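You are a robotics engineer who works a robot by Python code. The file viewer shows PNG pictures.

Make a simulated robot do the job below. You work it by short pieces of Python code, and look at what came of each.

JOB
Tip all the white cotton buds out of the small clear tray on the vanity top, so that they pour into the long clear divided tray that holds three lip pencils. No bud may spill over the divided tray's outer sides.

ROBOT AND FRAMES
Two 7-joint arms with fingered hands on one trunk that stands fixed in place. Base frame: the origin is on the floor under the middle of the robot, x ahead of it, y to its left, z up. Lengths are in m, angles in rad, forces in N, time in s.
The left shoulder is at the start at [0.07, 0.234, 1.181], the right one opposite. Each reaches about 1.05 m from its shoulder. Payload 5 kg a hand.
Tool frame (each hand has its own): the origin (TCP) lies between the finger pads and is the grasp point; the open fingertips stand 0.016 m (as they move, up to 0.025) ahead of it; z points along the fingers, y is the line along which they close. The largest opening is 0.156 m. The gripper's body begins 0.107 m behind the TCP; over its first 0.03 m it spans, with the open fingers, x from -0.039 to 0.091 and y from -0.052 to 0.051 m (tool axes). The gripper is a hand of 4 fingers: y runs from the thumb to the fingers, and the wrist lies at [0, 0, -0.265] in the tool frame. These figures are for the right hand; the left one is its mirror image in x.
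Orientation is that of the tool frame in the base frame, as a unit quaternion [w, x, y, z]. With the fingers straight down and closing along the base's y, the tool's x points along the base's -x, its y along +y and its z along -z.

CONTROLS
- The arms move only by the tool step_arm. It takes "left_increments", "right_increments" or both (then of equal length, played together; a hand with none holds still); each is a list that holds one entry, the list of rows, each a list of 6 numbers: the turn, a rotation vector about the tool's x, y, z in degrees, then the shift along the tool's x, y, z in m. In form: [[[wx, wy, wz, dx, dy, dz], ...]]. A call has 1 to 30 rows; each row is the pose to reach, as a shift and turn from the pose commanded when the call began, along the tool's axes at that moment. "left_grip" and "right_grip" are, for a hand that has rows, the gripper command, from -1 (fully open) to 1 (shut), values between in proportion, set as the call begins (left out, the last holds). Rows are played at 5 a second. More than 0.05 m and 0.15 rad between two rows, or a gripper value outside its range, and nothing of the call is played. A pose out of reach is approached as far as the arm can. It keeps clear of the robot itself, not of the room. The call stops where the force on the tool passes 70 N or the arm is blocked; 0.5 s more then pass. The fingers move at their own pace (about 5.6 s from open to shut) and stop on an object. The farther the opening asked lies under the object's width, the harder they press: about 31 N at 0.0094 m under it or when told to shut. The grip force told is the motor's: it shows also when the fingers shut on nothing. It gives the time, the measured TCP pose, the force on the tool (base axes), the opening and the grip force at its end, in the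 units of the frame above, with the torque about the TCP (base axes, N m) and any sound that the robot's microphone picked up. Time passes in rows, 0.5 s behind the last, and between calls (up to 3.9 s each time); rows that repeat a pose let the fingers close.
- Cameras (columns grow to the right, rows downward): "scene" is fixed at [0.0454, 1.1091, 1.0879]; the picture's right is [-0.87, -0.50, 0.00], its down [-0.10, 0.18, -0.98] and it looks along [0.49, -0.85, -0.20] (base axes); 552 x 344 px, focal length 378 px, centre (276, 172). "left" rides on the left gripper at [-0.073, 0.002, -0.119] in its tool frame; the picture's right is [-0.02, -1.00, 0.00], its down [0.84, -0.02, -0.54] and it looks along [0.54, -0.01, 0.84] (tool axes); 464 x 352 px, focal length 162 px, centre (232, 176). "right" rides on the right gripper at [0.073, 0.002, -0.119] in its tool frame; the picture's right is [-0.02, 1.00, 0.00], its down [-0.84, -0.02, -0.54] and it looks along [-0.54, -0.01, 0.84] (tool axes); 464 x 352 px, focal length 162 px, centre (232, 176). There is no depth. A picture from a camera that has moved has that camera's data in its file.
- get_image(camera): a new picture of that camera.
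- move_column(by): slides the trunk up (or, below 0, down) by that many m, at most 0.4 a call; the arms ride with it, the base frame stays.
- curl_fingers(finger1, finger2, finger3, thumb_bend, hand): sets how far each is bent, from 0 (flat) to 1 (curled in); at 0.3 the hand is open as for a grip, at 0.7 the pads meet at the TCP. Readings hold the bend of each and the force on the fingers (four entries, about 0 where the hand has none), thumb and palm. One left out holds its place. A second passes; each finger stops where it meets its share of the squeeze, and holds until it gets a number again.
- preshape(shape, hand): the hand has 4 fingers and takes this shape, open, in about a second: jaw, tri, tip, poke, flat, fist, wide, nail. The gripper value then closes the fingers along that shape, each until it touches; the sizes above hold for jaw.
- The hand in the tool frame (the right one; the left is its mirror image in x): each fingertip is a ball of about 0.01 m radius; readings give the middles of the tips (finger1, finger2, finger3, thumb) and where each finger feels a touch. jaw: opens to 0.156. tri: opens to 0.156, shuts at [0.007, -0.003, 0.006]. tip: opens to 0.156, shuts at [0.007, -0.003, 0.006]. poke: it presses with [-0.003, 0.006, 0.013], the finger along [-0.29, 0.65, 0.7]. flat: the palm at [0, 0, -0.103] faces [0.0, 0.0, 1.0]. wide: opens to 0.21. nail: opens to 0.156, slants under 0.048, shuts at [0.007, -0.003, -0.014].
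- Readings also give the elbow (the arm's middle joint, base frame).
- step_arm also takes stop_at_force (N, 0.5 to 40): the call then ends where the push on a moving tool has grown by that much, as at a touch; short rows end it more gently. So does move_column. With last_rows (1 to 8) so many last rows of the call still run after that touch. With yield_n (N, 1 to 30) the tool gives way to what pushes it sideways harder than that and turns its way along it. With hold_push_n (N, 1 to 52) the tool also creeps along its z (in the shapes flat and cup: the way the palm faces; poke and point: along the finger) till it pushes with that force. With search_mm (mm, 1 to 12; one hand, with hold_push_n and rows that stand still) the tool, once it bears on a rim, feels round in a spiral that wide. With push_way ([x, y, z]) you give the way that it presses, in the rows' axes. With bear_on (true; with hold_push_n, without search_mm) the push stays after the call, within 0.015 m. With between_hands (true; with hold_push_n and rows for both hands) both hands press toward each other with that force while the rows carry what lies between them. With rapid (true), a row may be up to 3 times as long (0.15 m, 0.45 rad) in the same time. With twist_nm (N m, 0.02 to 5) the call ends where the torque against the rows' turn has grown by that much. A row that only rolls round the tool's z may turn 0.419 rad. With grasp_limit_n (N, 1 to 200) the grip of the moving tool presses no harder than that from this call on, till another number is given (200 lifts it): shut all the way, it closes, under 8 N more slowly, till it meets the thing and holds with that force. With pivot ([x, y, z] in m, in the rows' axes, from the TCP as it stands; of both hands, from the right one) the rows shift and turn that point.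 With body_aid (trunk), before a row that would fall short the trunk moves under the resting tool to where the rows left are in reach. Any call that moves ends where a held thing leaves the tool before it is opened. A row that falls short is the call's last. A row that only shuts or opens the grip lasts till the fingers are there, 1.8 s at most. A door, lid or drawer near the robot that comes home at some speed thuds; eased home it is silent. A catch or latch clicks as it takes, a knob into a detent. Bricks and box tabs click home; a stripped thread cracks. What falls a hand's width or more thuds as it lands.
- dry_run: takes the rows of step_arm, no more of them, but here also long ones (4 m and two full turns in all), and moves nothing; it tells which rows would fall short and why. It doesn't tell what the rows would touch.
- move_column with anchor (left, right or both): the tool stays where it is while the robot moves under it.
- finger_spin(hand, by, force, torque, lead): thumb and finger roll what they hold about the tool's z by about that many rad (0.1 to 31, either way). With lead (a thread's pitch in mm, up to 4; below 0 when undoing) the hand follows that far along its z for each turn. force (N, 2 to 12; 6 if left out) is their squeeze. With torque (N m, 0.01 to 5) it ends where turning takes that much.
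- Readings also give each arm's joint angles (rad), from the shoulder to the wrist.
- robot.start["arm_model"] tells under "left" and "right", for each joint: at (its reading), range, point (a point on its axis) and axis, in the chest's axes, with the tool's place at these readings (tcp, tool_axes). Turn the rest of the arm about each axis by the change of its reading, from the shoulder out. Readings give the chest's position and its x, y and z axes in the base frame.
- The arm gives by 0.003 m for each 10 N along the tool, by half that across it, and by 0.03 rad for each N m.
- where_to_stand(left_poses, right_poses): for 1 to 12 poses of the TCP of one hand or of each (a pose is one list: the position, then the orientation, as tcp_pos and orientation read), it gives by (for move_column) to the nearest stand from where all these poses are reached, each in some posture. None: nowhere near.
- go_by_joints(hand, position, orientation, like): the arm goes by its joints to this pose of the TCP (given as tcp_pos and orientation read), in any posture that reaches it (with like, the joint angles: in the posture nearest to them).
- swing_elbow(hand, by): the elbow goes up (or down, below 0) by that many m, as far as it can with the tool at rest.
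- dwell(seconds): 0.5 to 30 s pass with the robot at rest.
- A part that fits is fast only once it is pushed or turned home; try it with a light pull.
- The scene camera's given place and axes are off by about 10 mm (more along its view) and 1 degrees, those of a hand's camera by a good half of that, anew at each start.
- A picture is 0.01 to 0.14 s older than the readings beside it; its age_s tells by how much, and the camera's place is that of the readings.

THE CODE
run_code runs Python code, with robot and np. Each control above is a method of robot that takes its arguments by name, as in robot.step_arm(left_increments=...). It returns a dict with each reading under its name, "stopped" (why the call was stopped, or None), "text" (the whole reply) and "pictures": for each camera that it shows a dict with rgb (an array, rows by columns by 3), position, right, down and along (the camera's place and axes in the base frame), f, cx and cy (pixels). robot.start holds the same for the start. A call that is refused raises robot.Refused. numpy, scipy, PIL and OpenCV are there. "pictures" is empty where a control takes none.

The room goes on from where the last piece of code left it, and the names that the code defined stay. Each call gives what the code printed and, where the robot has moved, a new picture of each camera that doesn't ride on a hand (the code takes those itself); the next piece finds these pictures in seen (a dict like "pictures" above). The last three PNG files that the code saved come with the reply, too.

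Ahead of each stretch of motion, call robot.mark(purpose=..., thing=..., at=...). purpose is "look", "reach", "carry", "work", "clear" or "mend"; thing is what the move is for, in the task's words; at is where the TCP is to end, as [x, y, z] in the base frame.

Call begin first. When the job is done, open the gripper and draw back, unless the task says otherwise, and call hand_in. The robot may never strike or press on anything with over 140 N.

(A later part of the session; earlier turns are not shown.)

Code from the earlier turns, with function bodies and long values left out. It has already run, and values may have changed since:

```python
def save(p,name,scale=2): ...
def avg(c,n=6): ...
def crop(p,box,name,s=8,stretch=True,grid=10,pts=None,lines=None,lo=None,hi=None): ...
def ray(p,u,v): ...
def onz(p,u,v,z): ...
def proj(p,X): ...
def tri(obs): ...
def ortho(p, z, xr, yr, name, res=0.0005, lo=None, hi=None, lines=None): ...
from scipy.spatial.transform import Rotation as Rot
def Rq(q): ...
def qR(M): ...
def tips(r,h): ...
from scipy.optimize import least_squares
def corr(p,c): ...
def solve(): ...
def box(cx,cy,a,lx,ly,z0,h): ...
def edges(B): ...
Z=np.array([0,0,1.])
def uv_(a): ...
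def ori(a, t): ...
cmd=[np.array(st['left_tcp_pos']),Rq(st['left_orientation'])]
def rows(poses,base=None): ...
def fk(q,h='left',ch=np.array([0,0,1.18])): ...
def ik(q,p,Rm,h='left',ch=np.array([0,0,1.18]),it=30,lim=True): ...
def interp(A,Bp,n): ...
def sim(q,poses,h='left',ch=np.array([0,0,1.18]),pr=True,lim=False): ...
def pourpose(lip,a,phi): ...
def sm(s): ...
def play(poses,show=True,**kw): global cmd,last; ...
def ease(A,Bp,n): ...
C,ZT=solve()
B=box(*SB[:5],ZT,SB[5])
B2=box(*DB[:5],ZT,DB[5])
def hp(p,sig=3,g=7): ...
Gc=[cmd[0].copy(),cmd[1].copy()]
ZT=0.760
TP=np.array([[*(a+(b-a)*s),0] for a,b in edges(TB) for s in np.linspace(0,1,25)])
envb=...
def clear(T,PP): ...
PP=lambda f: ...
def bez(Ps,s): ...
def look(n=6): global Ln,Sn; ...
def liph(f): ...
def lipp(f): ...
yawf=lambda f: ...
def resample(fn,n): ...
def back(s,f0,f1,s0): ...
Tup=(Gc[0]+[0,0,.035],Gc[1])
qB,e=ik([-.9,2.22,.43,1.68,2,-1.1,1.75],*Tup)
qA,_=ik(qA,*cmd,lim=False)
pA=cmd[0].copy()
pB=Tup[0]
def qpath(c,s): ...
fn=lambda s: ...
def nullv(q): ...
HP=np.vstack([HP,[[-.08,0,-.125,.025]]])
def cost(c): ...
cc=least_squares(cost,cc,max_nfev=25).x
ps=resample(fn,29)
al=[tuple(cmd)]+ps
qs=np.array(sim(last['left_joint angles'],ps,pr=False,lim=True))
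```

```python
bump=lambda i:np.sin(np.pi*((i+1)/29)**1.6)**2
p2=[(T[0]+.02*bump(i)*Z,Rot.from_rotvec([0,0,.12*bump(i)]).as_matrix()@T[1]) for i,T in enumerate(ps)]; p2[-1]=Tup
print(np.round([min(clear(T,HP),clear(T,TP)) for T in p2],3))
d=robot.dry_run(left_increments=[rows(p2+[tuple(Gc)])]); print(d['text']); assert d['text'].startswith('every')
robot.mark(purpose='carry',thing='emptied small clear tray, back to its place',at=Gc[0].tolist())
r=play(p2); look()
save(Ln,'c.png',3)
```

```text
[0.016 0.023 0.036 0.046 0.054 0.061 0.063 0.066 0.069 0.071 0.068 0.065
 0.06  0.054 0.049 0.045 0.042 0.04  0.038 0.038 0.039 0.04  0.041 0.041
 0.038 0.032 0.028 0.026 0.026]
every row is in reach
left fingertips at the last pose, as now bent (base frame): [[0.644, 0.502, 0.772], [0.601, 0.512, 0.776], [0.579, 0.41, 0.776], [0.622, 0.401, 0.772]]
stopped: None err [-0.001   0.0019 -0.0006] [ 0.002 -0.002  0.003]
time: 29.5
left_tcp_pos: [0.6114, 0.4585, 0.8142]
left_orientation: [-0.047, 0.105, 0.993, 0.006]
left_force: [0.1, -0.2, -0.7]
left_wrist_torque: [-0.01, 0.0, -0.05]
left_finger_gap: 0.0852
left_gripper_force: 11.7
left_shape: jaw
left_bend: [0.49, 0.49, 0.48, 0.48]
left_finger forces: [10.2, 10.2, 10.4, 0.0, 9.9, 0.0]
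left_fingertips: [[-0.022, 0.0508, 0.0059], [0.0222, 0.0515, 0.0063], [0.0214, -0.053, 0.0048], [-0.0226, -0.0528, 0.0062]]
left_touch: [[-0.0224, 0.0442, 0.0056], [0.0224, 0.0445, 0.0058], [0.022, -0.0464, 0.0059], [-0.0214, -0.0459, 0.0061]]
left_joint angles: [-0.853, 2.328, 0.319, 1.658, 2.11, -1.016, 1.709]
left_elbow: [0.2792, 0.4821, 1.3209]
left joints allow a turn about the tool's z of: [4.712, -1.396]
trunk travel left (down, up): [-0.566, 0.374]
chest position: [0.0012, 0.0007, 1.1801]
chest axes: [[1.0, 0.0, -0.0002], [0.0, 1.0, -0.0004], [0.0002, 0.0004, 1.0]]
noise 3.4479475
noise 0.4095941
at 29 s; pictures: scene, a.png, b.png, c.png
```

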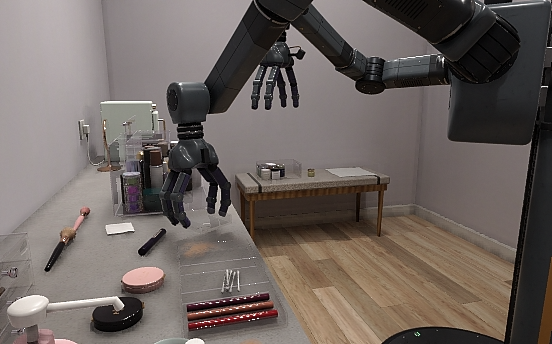

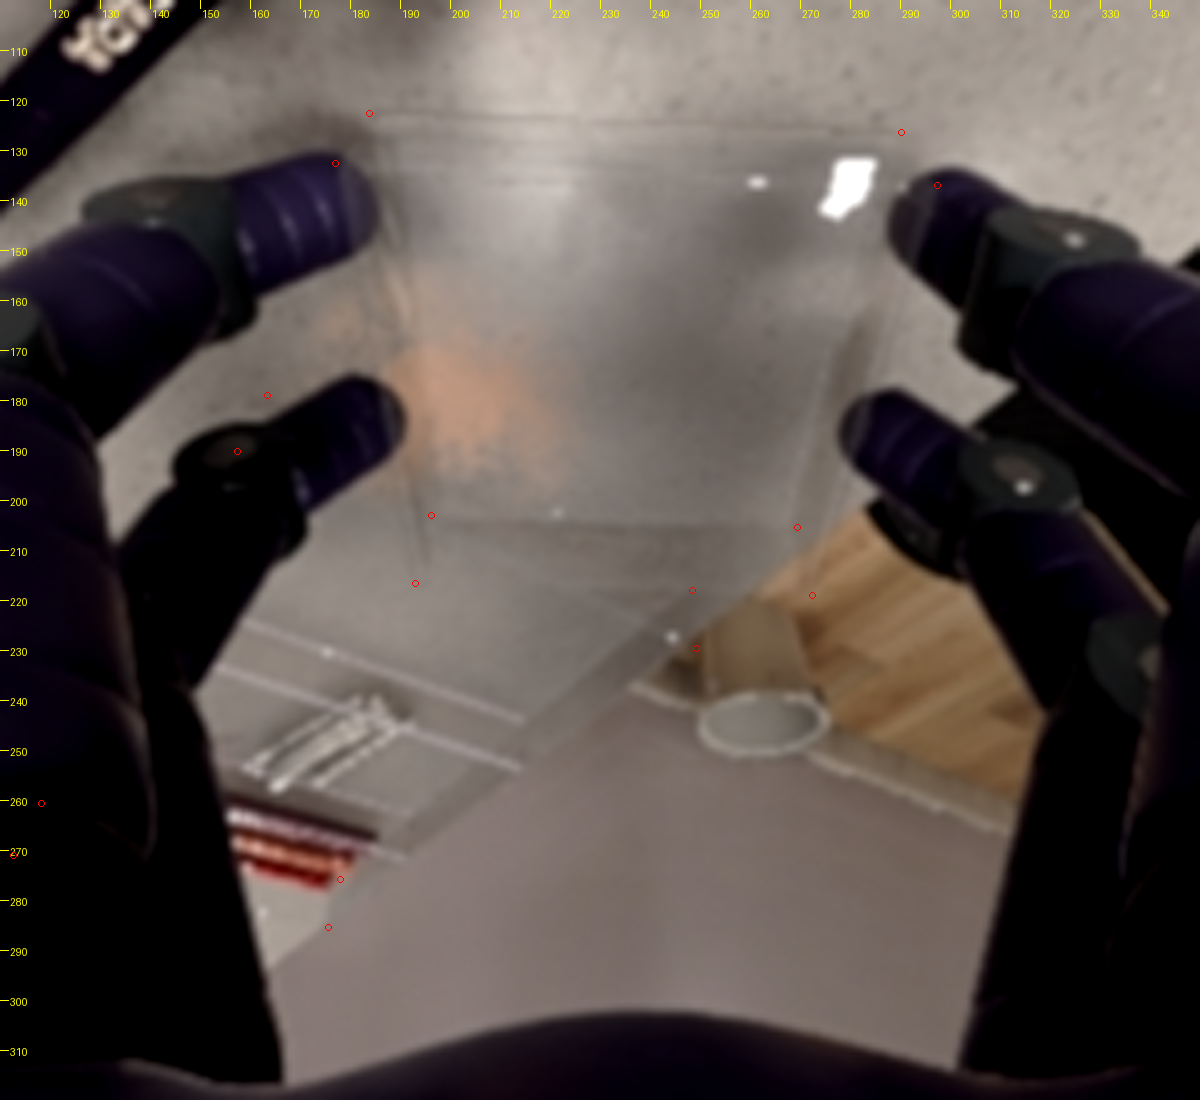

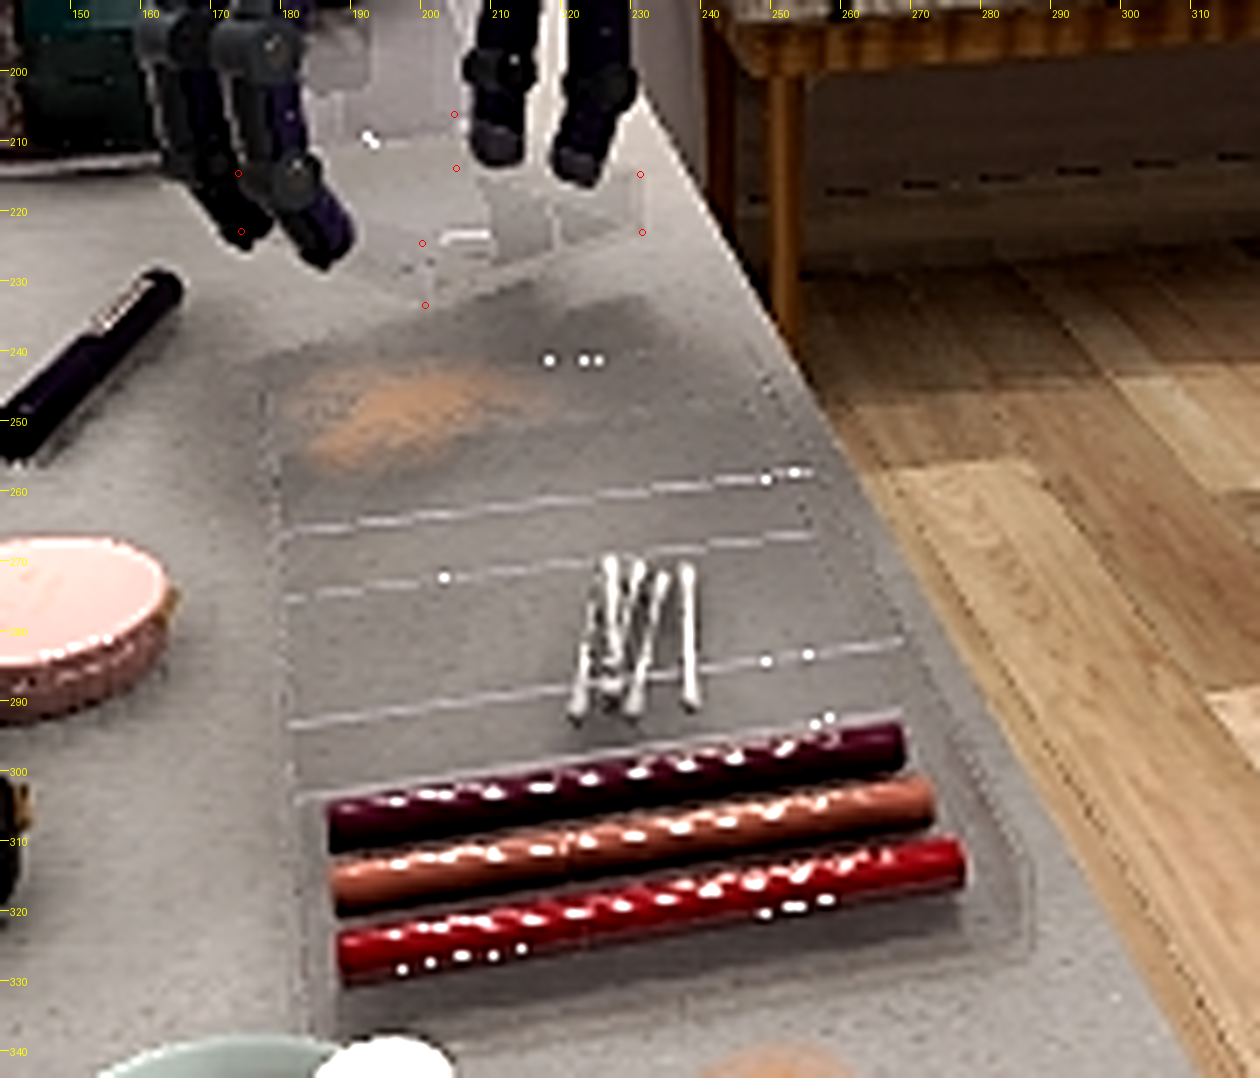

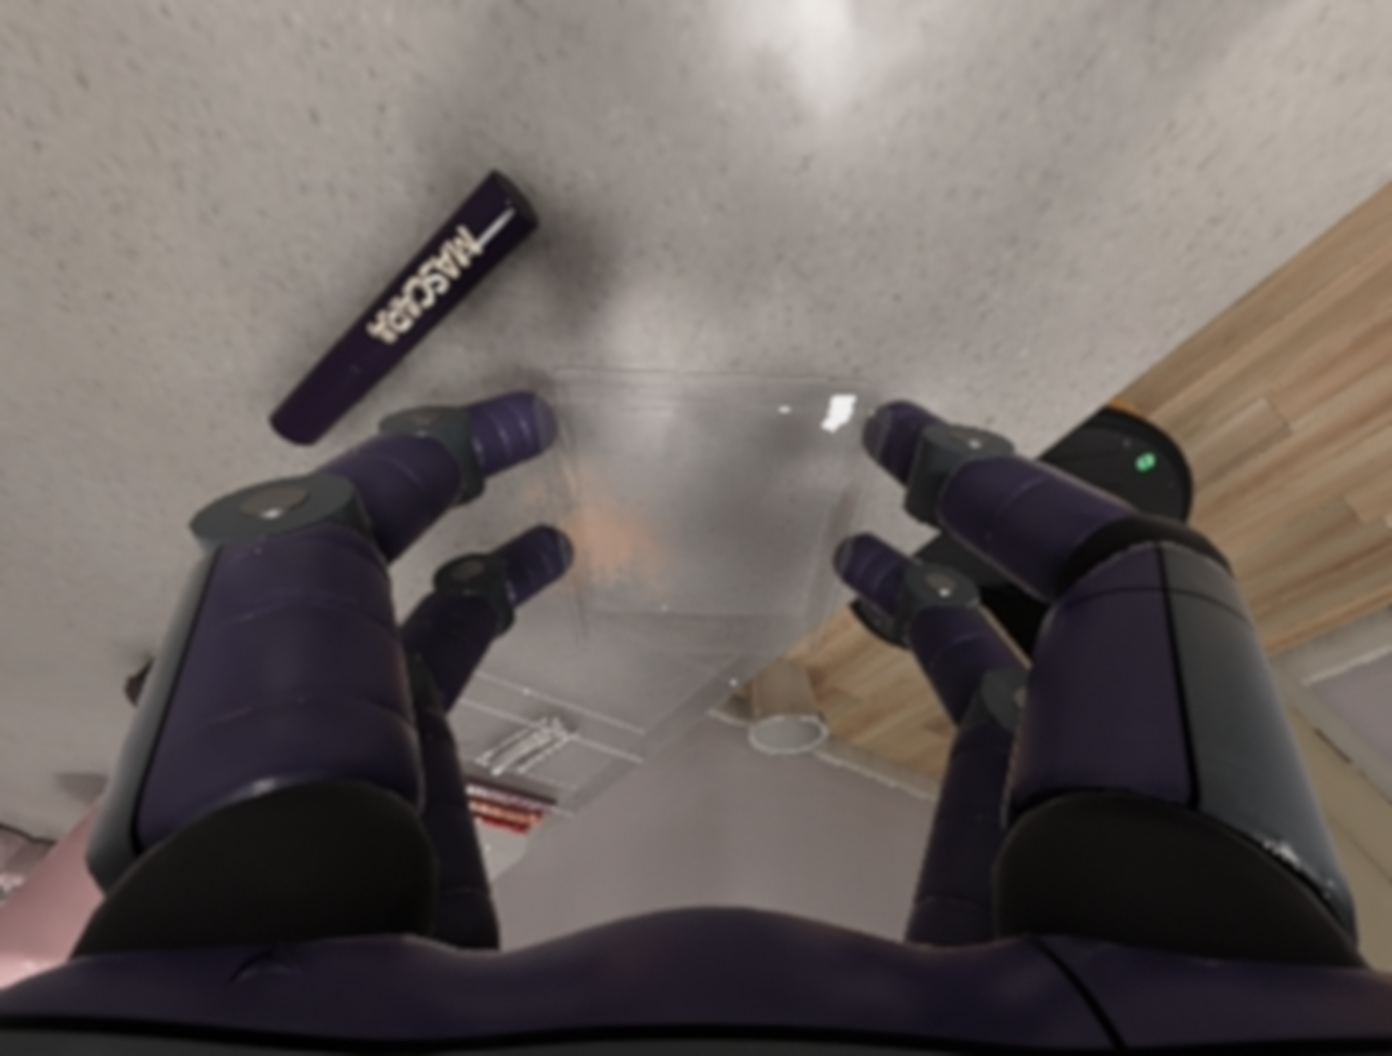

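```python
r=play([(Gc[0]+h*Z,Gc[1]) for h in (.031,.026,.021,.016,.011,.007,.004,.002,.0007,-.0003)],stop_at_force=3)
```

```text
stopped: None err [0.0013 0.0011 0.0002] [ 0.002 -0.004  0.007]
time: 31.8
left_tcp_pos: [0.6137, 0.4577, 0.7797]
left_orientation: [-0.046, 0.103, 0.994, 0.006]
left_force: [-0.6, 0.1, 1.1]
left_wrist_torque: [0.04, 0.04, 0.03]
left_finger_gap: 0.0852
left_gripper_force: 11.6
left_shape: jaw
left_bend: [0.49, 0.49, 0.48, 0.48]
left_finger forces: [10.9, 10.1, 10.4, 0.0, 9.9, 0.1]
left_fingertips: [[-0.022, 0.0508, 0.0059], [0.0222, 0.0515, 0.0063], [0.0214, -0.053, 0.0048], [-0.0226, -0.0528, 0.0062]]
left_touch: [[-0.0216, 0.0442, 0.0072], [0.0221, 0.0441, 0.0058], [0.0219, -0.0453, 0.0054], [-0.0223, -0.0463, 0.0063]]
left_joint angles: [-0.941, 2.339, 0.339, 1.625, 2.098, -0.965, 1.71]
left_elbow: [0.2931, 0.4767, 1.3031]
left joints allow a turn about the tool's z of: [4.712, -1.396]
trunk travel left (down, up): [-0.566, 0.374]
chest position: [0.0012, 0.0005, 1.1801]
chest axes: [[1.0, 0.0, -0.0002], [0.0, 1.0, -0.0002], [0.0002, 0.0002, 1.0]]
at 32 s; pictures: scene
```

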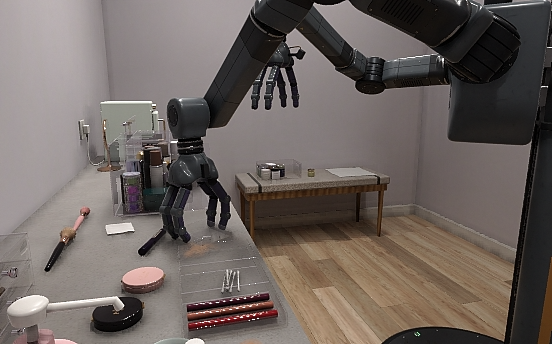

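```python
END=np.array([.50,.53,.96])
robot.mark(purpose='clear',thing='small clear tray',at=END.tolist())
r=play([(cmd[0]+h*Z,cmd[1]) for h in (0,.0003,.0008,.001)],left_grip=-0.48)
assert r['left_finger_gap']>.105
p0=cmd[0].copy(); ss=sm(np.arange(1,12)/11); ss=.3*np.arange(1,12)/11+.7*ss
r=play([(bez([p0,p0+.08*Z,p0+[-.02,.01,.14],END],s),cmd[1]) for s in ss],left_grip=-1)
Ln=corr(avg('left',10),C[1]); Sn=corr(avg('scene',2),C[0]); Rn=corr(avg('right',8),C[2])
save(Ln,'a.png',3); crop(Sn,(160,205,300,344),'b.png',8,lo=50,hi=200,pts=B+B2); save(Rn,'c.png',3)
```

```text
stopped: None err [0.0001 0.0021 0.0014] [ 0.002 -0.004  0.005]
time: 34.2
left_tcp_pos: [0.6125, 0.4587, 0.7819]
left_orientation: [-0.046, 0.104, 0.993, 0.006]
left_force: [0.0, -0.5, -0.2]
left_wrist_torque: [0.03, -0.03, 0.02]
left_finger_gap: 0.1122
left_gripper_force: 0.1
left_shape: jaw
left_bend: [0.41, 0.4, 0.41, 0.42]
left_finger forces: [0.0, 0.1, 0.0, 0.1, 0.0, 0.0]
left_fingertips: [[-0.0216, 0.0667, 0.0063], [0.0223, 0.0669, 0.0068], [0.0217, -0.0676, 0.0054], [-0.0221, -0.0685, 0.0055]]
left_joint angles: [-0.934, 2.337, 0.335, 1.632, 2.096, -0.965, 1.714]
left_elbow: [0.2896, 0.4796, 1.3052]
left joints allow a turn about the tool's z of: [4.712, -1.396]
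trunk travel left (down, up): [-0.566, 0.374]
chest position: [0.0012, 0.0005, 1.1801]
chest axes: [[1.0, 0.0, -0.0002], [0.0, 1.0, -0.0002], [0.0002, 0.0002, 1.0]]
stopped: None err [ 0.0001 -0.0003 -0.0005] [-0.003 -0.007  0.003]
time: 36.8
left_tcp_pos: [0.5001, 0.5297, 0.9595]
left_orientation: [-0.044, 0.105, 0.994, 0.004]
left_force: [-0.5, -1.2, -0.7]
left_wrist_torque: [0.01, -0.01, -0.03]
left_finger_gap: 0.156
left_gripper_force: 0.0
left_shape: jaw
left_bend: [0.3, 0.3, 0.3, 0.3]
left_finger forces: [0.0, 0.0, 0.0, 0.1, 0.1, 0.0]
left_fingertips: [[-0.0224, 0.0879, 0.007], [0.0224, 0.0886, 0.0072], [0.0217, -0.0887, 0.007], [-0.0217, -0.0886, 0.0066]]
left_joint angles: [-0.065, 2.159, -0.154, 1.948, 2.077, -1.269, 1.609]
left_elbow: [0.1141, 0.5275, 1.3664]
left joints allow a turn about the tool's z of: [4.712, -1.571]
trunk travel left (down, up): [-0.566, 0.374]
chest position: [0.0005, 0.0003, 1.1815]
chest axes: [[1.0, -0.0001, 0.0001], [0.0001, 1.0, -0.0001], [-0.0001, 0.0001, 1.0]]
noise 5.8648343
noise 0.40971082
noise 6.1520596
at 37 s; pictures: scene, a.png, b.png, c.png
```

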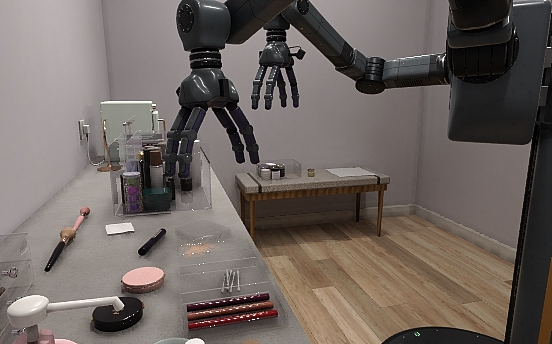

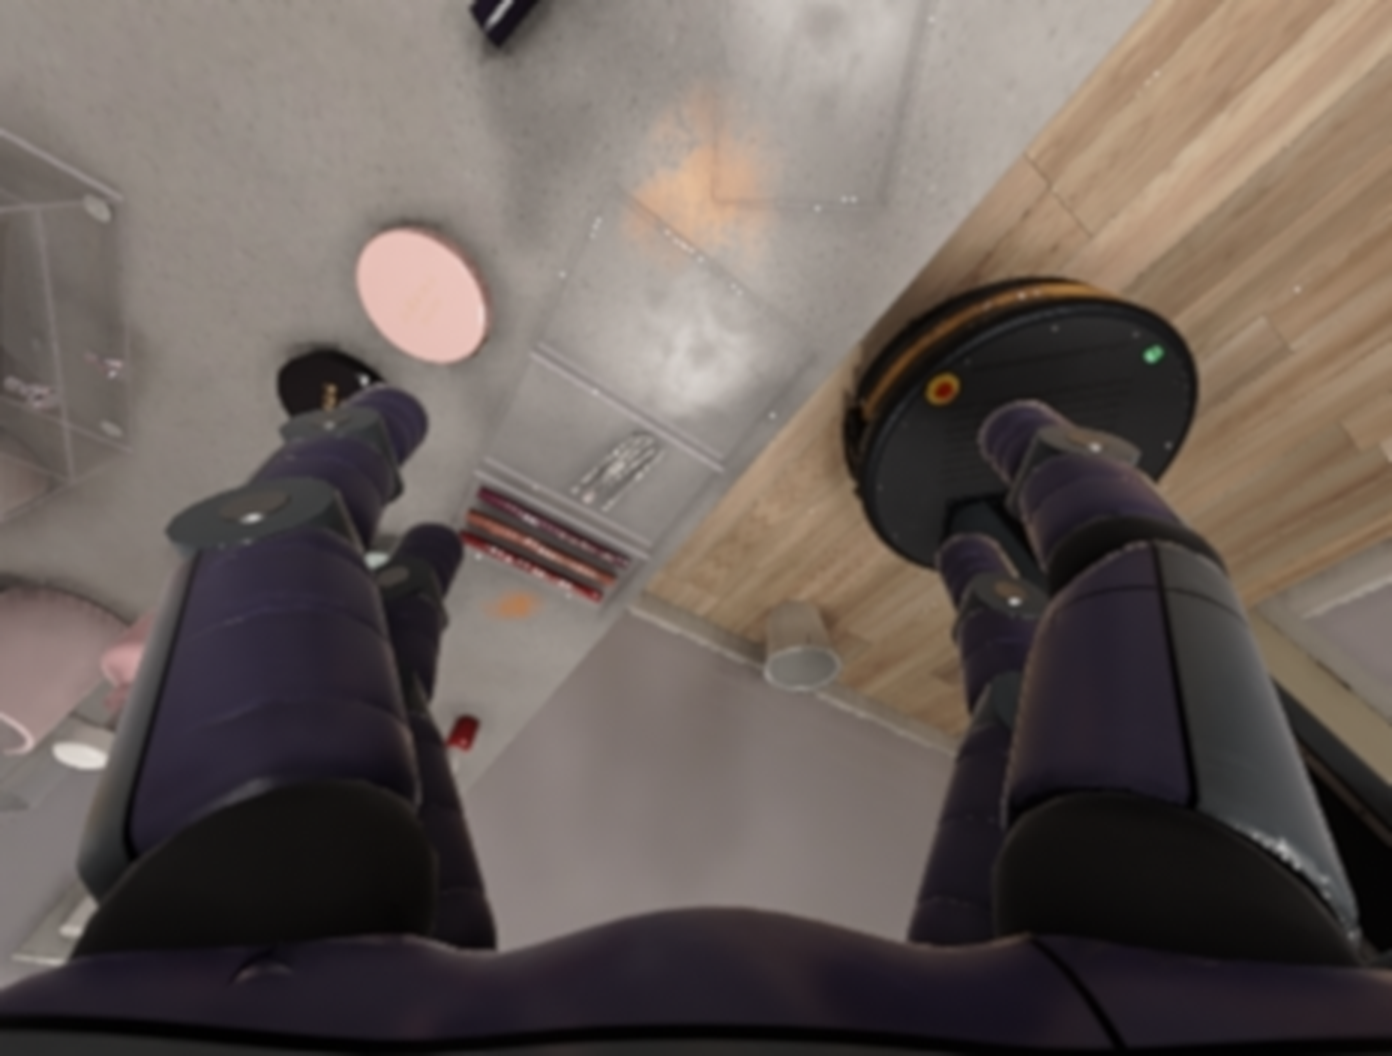

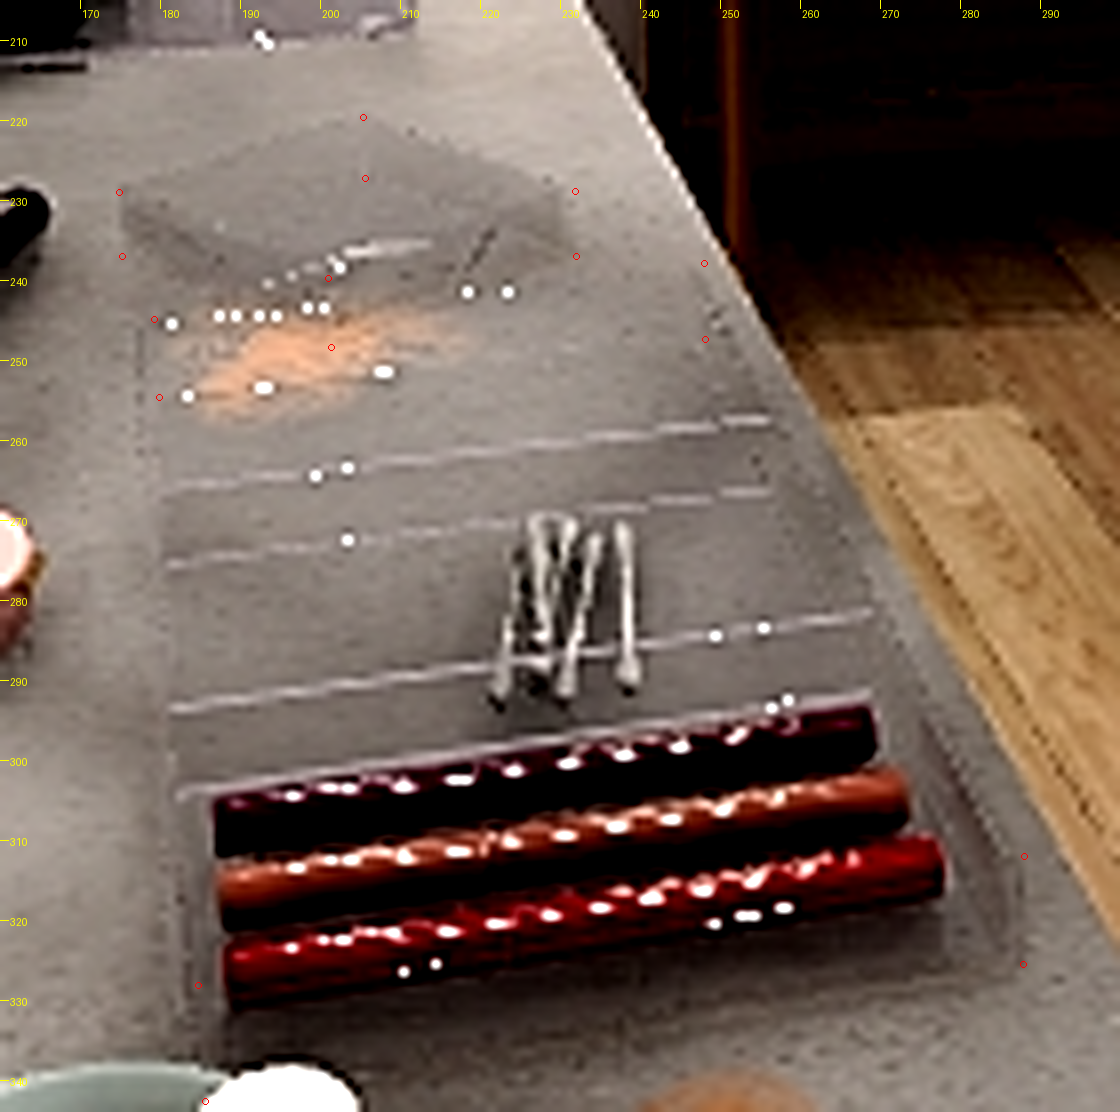

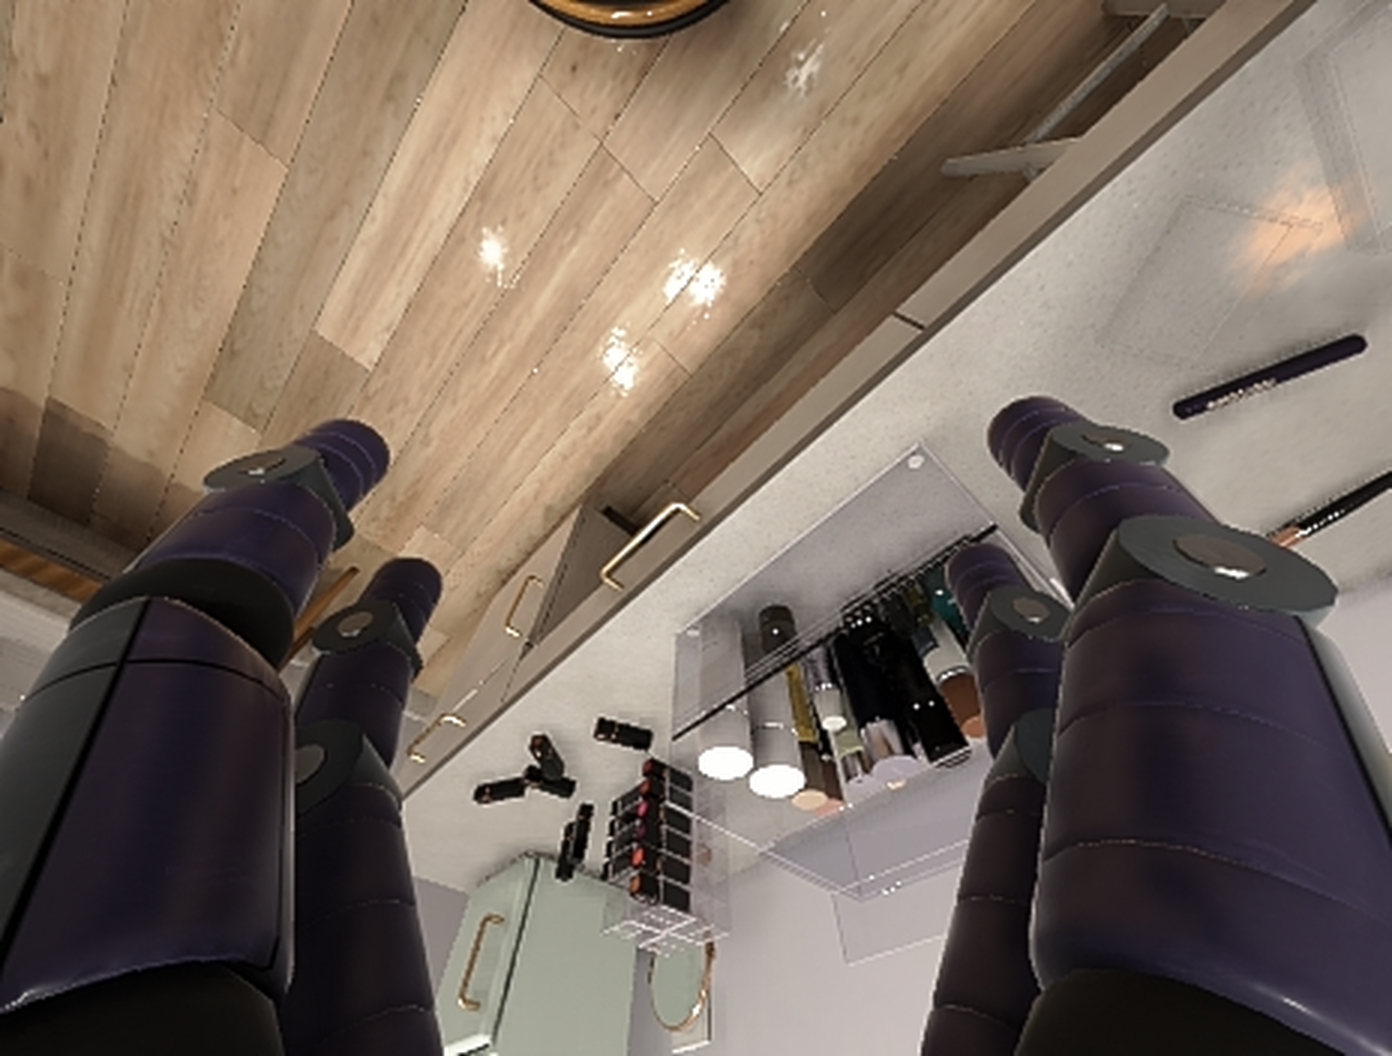

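Request:
hand_in()

```text
Handed in.
```

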